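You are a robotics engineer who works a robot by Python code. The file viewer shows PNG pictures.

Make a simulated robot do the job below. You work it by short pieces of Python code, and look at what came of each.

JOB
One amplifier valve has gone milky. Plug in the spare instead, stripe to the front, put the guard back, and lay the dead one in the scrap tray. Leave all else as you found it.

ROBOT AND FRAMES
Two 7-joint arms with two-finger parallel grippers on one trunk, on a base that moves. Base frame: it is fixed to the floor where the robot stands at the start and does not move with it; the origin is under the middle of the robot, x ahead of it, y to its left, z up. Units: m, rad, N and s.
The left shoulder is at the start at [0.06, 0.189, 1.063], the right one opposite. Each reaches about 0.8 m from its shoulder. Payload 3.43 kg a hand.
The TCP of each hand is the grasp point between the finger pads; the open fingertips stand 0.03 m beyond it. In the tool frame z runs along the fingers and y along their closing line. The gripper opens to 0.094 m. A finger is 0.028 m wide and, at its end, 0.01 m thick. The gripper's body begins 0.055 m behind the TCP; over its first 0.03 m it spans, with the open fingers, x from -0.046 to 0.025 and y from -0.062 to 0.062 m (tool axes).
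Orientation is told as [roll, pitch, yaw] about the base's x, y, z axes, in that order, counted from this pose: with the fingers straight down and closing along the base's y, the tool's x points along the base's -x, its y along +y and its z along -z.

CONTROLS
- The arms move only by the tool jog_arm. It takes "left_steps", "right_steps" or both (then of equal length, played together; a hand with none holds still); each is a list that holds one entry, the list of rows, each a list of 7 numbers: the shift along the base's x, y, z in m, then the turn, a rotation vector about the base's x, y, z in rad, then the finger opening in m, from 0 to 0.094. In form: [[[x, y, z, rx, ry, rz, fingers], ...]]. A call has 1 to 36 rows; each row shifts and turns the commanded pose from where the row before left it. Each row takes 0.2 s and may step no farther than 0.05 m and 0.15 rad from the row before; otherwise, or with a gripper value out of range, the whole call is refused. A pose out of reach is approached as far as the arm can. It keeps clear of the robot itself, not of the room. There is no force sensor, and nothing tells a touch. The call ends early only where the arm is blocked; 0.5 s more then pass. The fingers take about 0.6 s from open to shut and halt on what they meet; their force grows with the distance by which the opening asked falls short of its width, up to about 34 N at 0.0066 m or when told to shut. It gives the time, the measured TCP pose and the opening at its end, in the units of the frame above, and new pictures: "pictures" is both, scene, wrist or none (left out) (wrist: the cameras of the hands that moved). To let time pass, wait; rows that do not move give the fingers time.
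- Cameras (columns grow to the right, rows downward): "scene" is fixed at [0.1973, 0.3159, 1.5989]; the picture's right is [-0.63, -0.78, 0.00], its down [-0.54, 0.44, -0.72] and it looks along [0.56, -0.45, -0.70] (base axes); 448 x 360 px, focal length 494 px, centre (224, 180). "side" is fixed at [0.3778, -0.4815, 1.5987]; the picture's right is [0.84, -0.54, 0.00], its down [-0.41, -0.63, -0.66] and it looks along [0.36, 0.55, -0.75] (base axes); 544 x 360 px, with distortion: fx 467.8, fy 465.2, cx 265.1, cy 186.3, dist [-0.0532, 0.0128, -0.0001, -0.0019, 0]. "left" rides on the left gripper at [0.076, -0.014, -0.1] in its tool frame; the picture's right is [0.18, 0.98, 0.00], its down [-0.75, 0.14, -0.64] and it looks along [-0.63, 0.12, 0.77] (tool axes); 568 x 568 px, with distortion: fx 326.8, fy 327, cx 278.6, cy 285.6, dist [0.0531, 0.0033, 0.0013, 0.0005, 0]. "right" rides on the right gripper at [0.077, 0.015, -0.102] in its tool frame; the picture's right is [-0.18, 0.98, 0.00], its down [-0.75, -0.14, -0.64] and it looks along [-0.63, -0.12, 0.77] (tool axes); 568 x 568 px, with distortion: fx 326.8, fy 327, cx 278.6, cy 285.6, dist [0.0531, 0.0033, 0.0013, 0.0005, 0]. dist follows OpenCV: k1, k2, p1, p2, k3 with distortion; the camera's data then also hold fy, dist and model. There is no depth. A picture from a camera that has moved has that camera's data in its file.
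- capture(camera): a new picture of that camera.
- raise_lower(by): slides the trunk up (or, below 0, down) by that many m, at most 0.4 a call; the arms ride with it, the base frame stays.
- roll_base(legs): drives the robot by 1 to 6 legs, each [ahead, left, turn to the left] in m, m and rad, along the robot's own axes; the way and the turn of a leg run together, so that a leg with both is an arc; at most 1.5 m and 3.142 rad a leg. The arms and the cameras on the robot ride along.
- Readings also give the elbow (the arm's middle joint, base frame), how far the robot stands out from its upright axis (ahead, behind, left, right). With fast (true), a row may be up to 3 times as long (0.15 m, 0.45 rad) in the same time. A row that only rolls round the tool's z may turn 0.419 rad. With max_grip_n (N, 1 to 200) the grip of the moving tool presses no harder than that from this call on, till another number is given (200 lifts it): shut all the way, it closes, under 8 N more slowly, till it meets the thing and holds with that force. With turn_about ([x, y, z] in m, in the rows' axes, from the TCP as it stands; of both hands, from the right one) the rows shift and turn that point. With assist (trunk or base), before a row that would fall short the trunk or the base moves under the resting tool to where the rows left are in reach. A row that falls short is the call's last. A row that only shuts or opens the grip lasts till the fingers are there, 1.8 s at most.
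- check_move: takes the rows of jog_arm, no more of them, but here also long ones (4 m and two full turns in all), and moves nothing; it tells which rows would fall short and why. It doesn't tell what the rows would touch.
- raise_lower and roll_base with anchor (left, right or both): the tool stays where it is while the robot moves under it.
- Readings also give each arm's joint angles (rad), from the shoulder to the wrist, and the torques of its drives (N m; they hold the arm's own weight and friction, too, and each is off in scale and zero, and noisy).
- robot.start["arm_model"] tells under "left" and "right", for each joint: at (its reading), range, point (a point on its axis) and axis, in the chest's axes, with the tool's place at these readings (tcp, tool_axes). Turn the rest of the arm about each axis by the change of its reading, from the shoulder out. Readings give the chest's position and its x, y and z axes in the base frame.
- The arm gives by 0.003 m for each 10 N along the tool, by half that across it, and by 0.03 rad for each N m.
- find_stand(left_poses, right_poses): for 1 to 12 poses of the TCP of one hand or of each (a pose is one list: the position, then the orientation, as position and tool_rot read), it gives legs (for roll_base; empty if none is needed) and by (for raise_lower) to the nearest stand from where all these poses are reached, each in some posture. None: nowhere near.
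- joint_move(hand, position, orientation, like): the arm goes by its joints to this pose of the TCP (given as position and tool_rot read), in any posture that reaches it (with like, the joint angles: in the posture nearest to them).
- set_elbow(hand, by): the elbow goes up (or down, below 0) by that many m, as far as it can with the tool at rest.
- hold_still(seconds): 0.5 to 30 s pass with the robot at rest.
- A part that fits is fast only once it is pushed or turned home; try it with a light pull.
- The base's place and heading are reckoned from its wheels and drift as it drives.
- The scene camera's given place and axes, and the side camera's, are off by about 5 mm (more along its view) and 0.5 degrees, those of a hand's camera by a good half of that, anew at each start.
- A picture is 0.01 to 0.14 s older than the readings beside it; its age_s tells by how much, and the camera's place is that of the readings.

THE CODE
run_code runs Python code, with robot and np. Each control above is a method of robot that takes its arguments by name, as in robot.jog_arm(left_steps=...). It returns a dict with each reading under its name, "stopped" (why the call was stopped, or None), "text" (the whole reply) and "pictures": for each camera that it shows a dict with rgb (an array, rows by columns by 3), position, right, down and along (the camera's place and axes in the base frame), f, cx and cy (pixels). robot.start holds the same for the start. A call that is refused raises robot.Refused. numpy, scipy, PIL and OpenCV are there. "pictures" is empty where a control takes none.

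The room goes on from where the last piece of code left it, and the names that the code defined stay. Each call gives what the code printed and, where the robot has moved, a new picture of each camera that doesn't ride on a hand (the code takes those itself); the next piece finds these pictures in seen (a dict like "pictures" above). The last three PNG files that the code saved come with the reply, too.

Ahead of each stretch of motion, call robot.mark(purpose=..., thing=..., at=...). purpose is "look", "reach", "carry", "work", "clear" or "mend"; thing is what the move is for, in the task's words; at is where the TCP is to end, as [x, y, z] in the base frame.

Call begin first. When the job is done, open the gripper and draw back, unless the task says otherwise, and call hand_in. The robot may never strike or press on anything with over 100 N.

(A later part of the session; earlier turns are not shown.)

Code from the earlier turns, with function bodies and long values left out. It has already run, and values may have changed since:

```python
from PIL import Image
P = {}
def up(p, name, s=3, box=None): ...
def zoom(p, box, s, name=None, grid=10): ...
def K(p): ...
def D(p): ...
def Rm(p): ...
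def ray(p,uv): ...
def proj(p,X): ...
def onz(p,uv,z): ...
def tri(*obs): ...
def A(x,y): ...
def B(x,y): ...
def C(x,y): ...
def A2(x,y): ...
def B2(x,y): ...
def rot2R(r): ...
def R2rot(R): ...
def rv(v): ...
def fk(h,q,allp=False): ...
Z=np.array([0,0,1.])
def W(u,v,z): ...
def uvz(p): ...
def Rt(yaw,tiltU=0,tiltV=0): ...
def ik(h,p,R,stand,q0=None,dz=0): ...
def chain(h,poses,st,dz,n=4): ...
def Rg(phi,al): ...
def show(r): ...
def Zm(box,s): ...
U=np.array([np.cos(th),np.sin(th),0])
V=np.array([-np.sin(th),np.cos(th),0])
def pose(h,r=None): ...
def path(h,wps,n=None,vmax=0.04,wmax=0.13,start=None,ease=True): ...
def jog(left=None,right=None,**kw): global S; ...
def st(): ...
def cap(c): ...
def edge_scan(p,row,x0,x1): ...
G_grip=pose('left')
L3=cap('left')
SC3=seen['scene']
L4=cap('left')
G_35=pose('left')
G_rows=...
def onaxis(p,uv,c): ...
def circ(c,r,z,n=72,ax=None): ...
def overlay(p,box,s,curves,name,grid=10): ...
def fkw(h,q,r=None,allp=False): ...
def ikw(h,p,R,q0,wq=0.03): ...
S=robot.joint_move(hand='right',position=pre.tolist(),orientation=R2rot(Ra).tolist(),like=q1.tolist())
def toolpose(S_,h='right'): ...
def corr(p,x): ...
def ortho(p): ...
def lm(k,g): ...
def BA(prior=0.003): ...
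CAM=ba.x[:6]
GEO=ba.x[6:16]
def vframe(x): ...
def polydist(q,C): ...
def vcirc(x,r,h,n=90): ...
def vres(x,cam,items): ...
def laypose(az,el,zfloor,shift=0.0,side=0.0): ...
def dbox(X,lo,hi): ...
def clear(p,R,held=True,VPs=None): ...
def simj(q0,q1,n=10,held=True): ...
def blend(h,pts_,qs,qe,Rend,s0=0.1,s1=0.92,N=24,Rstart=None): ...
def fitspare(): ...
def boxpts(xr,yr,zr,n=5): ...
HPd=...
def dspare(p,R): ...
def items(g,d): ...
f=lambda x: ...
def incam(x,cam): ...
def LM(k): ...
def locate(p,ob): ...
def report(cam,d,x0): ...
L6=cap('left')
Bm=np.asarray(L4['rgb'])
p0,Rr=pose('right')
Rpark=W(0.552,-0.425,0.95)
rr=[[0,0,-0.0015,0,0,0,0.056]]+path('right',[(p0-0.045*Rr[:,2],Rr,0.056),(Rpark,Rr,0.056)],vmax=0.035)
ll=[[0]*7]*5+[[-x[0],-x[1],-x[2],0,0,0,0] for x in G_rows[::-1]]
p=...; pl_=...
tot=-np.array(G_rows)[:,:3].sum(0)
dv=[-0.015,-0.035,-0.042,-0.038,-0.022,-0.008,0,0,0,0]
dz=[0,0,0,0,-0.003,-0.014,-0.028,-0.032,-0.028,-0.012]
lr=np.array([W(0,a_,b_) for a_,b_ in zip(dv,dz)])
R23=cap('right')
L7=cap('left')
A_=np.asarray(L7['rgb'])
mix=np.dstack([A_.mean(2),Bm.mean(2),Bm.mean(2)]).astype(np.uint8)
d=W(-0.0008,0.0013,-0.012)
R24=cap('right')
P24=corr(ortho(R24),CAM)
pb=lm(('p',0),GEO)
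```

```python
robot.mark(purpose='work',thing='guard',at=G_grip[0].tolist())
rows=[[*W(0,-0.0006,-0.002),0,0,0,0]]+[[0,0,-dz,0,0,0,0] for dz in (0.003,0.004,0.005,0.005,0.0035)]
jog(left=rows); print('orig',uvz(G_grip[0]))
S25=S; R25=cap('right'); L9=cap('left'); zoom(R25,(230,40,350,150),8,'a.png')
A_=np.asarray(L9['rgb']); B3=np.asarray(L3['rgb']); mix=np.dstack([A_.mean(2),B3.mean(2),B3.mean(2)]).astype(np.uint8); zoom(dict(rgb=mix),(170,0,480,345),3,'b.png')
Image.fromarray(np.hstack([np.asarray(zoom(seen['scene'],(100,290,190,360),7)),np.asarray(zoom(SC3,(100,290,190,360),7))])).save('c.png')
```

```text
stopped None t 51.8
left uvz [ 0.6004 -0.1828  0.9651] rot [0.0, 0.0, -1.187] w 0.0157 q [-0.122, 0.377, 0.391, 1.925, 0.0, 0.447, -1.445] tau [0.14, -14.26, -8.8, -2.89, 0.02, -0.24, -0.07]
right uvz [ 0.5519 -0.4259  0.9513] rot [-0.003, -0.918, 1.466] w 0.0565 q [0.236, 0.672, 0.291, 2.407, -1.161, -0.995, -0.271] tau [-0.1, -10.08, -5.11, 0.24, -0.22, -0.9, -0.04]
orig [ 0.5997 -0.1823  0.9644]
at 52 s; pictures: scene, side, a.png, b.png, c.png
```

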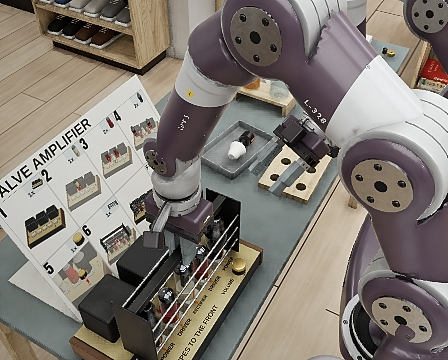

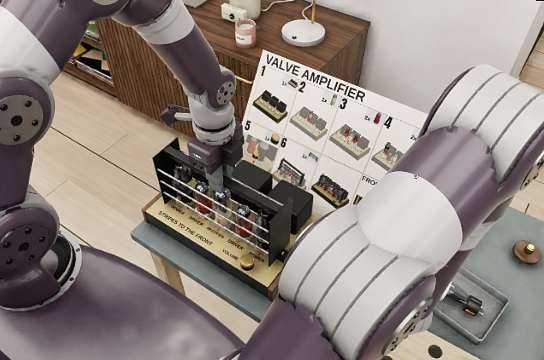

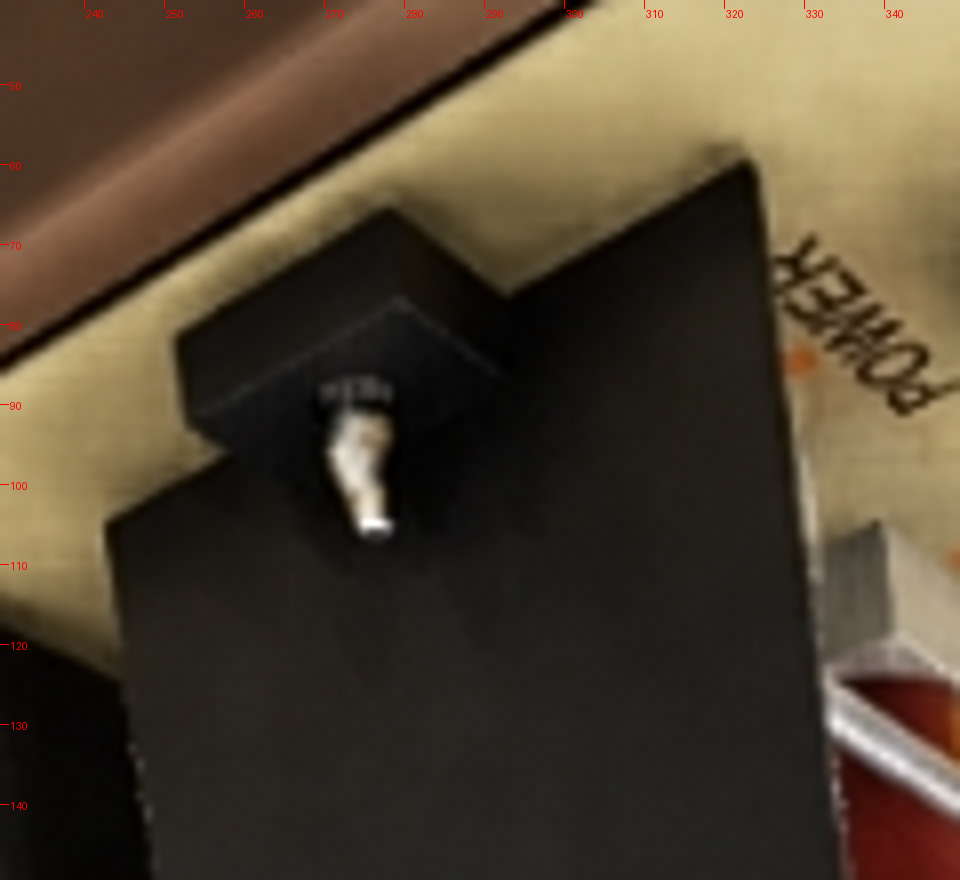

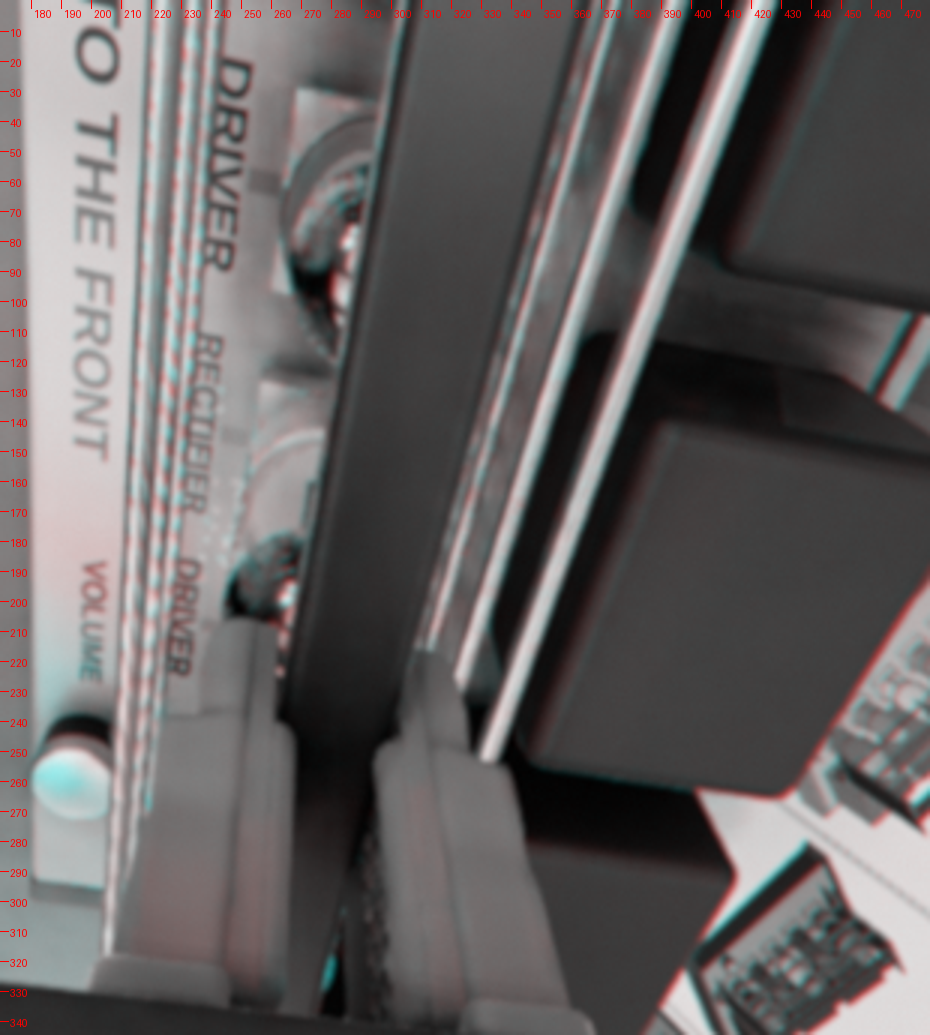

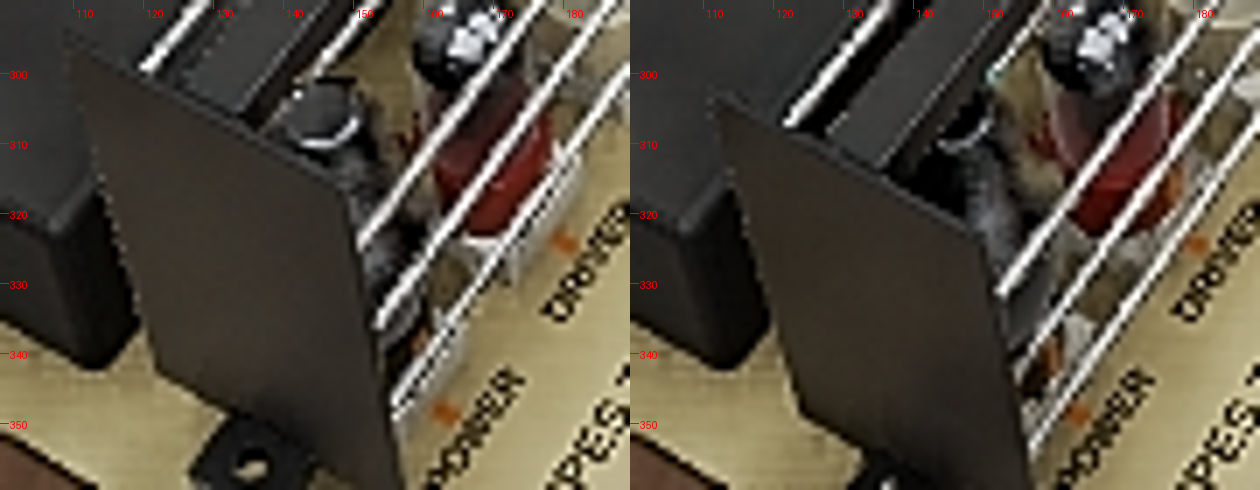

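```python
sc_now=cap('scene'); sd_now=cap('side')
Image.fromarray(np.hstack([np.asarray(zoom(sc_now,(100,290,190,360),7)),np.asarray(zoom(P['scene'],(100,290,190,360),7))])).save('a.png')
Image.fromarray(np.hstack([np.asarray(zoom(sd_now,(135,125,305,290),4.5)),np.asarray(zoom(P['side'],(135,125,305,290),4.5))])).save('b.png')
```

```text
at 52 s; pictures: a.png, b.png
```

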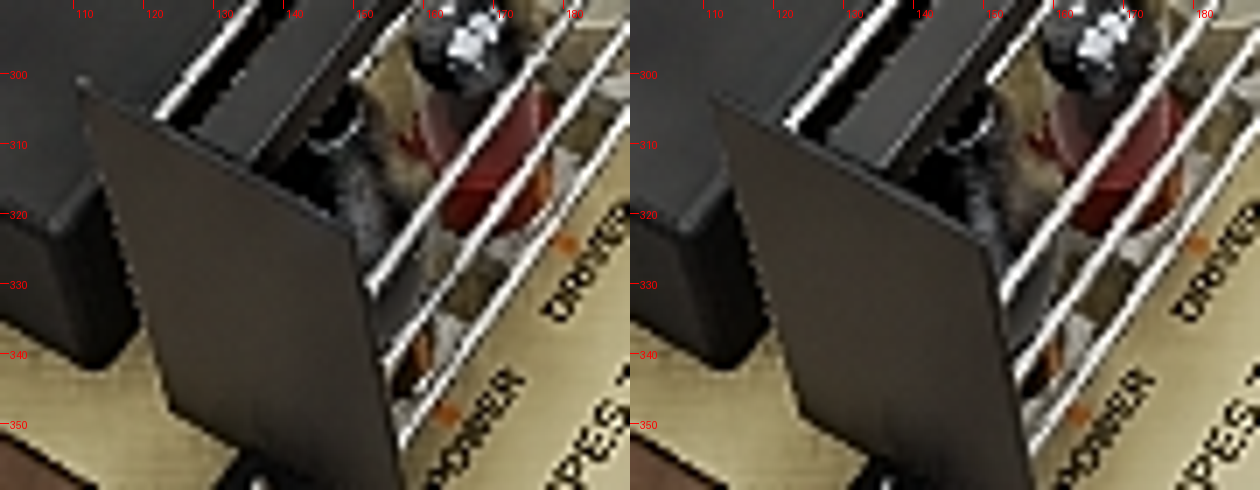

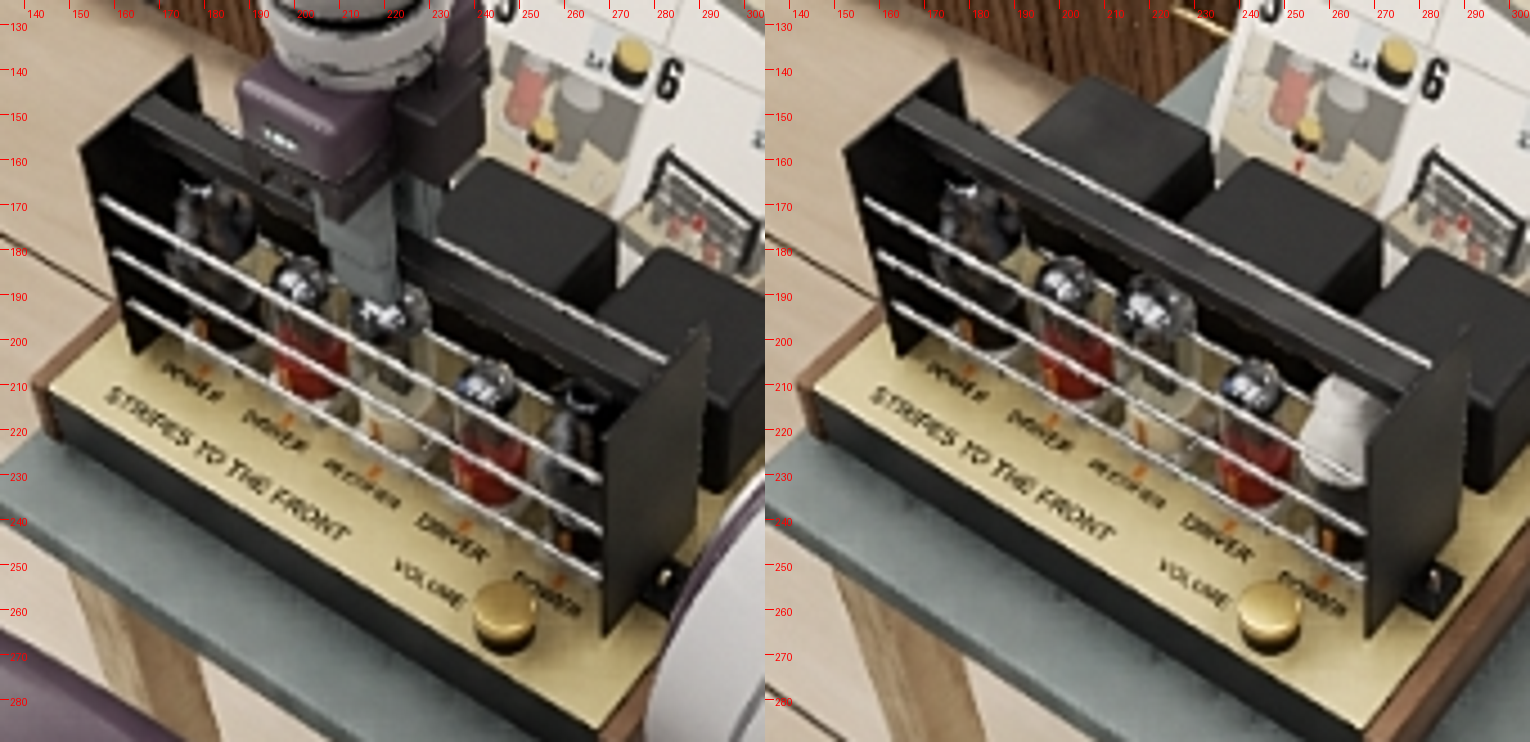

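```python
jog(left=[[0,0,-0.0025,0,0,0,0]])
pl_,Rl_=pose('left'); pr_,Rr_=pose('right')
lt=pl_+Z*0.11-U*0.05; rt=pr_+Z*0.06-V*0.04-U*0.01
robot.mark(purpose='clear',thing='guard',at=lt.tolist())
jog(left=[[0,0,0,0,0,0,0.036]])
ll=path('left',[(pl_+Z*0.04,Rl_,0.04),(lt,Rl_,0.08)],vmax=0.035)
rr=path('right',[(rt,Rr_,0.08)],n=len(ll))
ck=robot.check_move(left_steps=[ll],right_steps=[rr]); print(ck['text'])
if 'every row' in ck['text']: jog(left=ll,right=rr)
sc_now=cap('scene'); sd_now=cap('side'); R26=cap('right')
Image.fromarray(np.hstack([np.asarray(zoom(sc_now,(60,100,345,360),2.6)),np.asarray(zoom(P['scene'],(60,100,345,360),2.6))])).save('a.png')
Image.fromarray(np.hstack([np.asarray(zoom(sd_now,(135,125,305,290),4.5)),np.asarray(zoom(P['side'],(135,125,305,290),4.5))])).save('b.png')
up(R26,'c.png',2)
```

```text
stopped None t 52.3
left uvz [ 0.601  -0.1836  0.9648] rot [0.0, 0.0, -1.187] w 0.0157 q [-0.124, 0.38, 0.393, 1.925, -0.002, 0.442, -1.443] tau [0.55, -12.27, -7.76, -2.65, -0.37, 0.02, 0.02]
right uvz [ 0.5516 -0.4258  0.9514] rot [-0.003, -0.918, 1.466] w 0.0565 q [0.236, 0.672, 0.291, 2.407, -1.161, -0.995, -0.271] tau [-0.04, -9.69, -4.92, -0.2, -0.16, -0.86, 0.01]
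stopped None t 52.9
left uvz [ 0.5997 -0.1838  0.962 ] rot [0.0, 0.002, -1.187] w 0.0357 q [-0.126, 0.386, 0.394, 1.922, -0.002, 0.44, -1.442] tau [0.53, -13.18, -7.51, -2.09, 0.07, -0.14, -0.2]
right uvz [ 0.552  -0.4262  0.9511] rot [-0.003, -0.918, 1.464] w 0.0565 q [0.236, 0.674, 0.291, 2.407, -1.161, -0.995, -0.269] tau [0.19, -10.47, -4.97, 0.41, -0.2, -0.94, 0.0]
every row is in reach
stopped None t 54.9
left uvz [ 0.5518 -0.1823  1.0758] rot [-0.003, -0.006, -1.185] w 0.0802 q [-0.136, 0.061, 0.244, 2.119, 0.005, 0.719, -1.435] tau [0.47, -8.47, -6.77, -3.2, 0.04, -0.13, -0.17]
right uvz [ 0.5404 -0.4664  1.0103] rot [0.0, -0.922, 1.463] w 0.0807 q [0.421, 0.372, 0.349, 2.414, -1.508, -0.922, 0.009] tau [0.07, -8.23, -5.39, -1.23, 0.12, -0.93, -0.02]
at 55 s; pictures: scene, side, a.png, b.png, c.png
```

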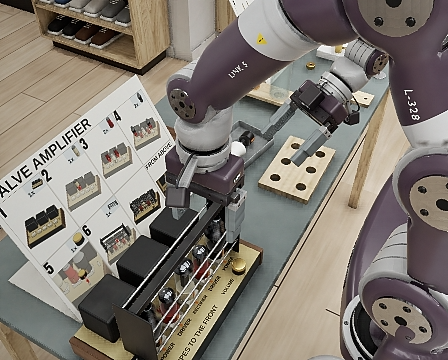

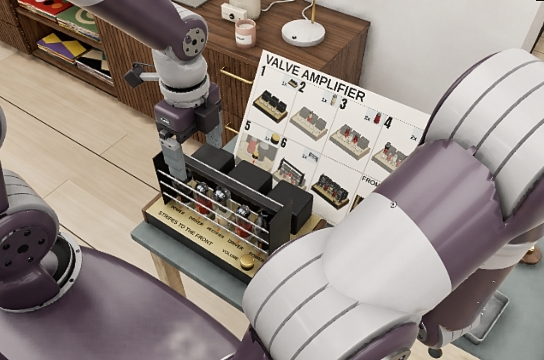

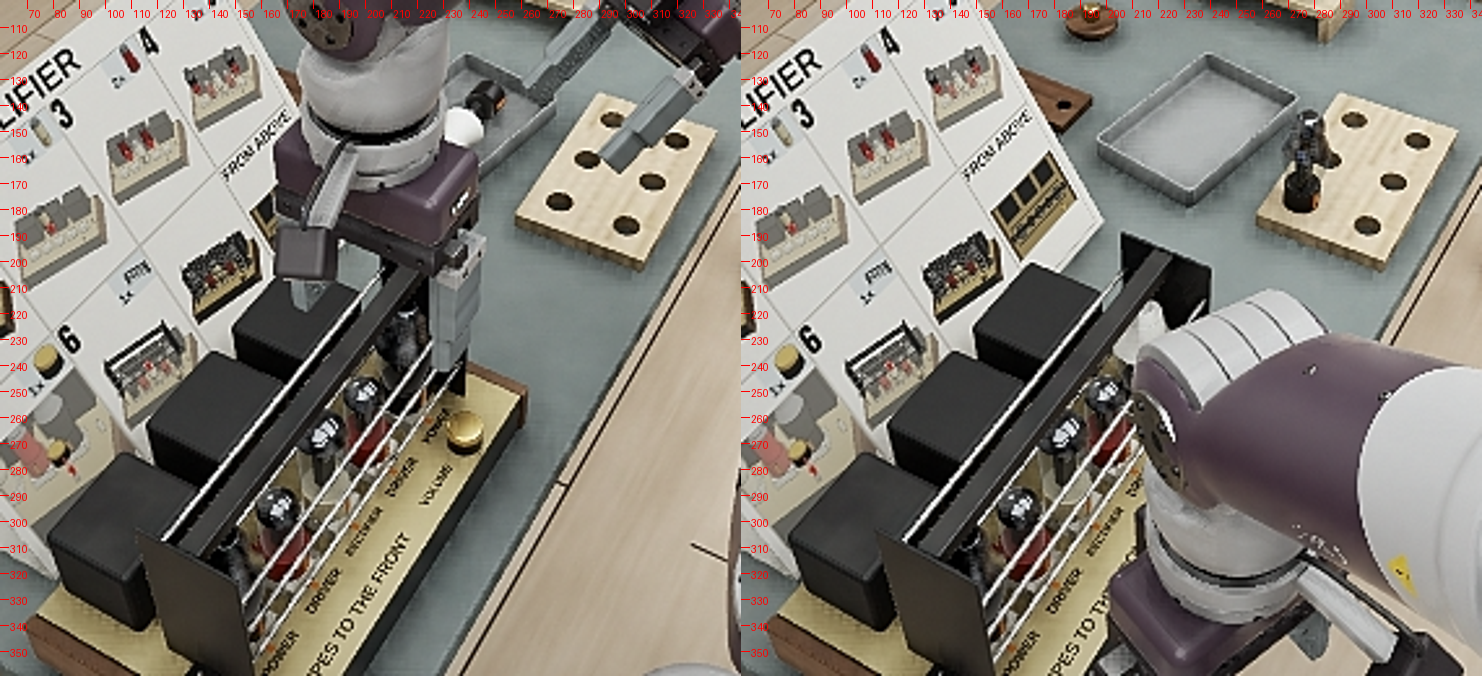

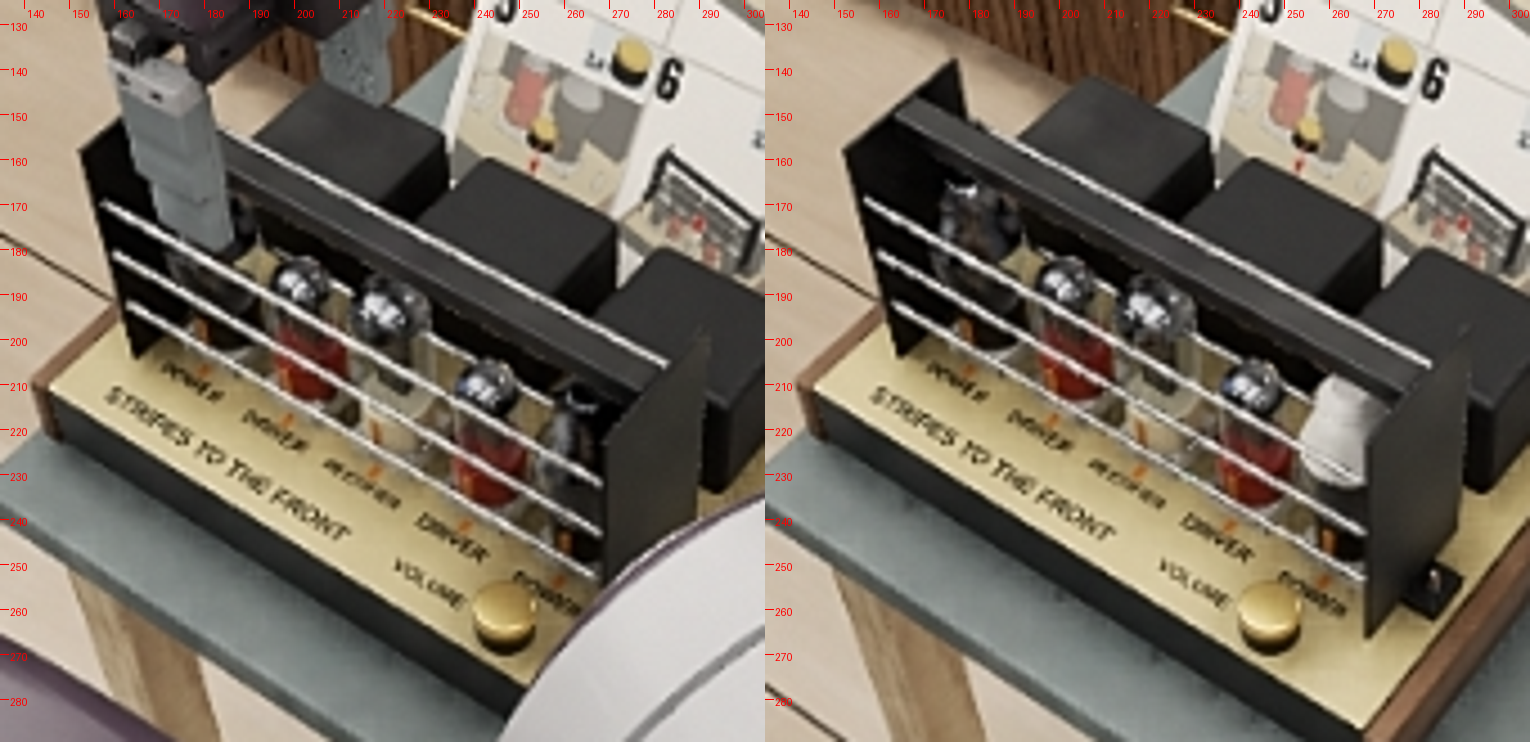

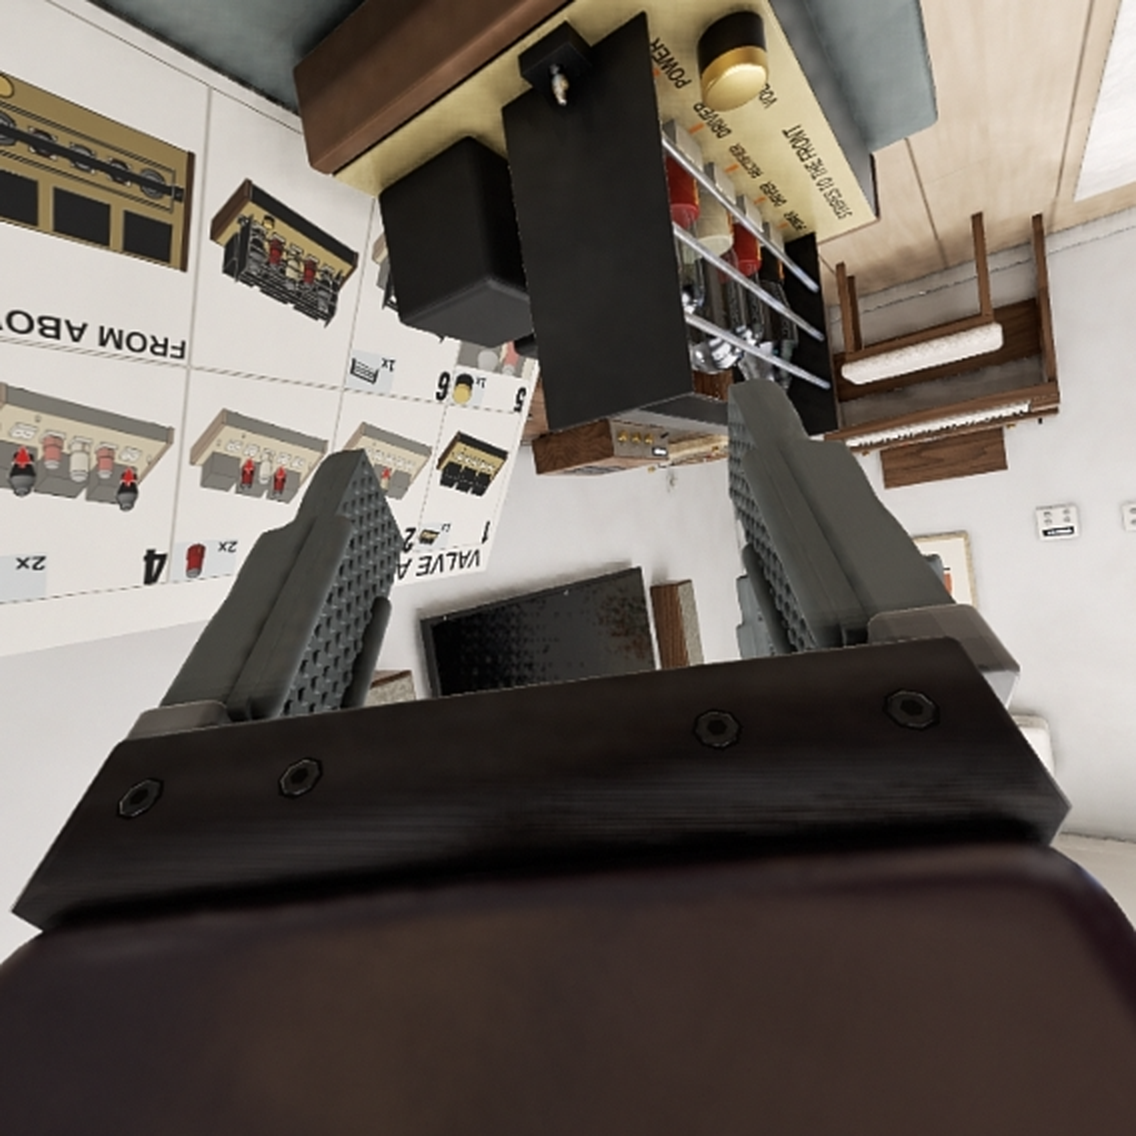

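Request:
hand_in()

```text
Handed in.
```

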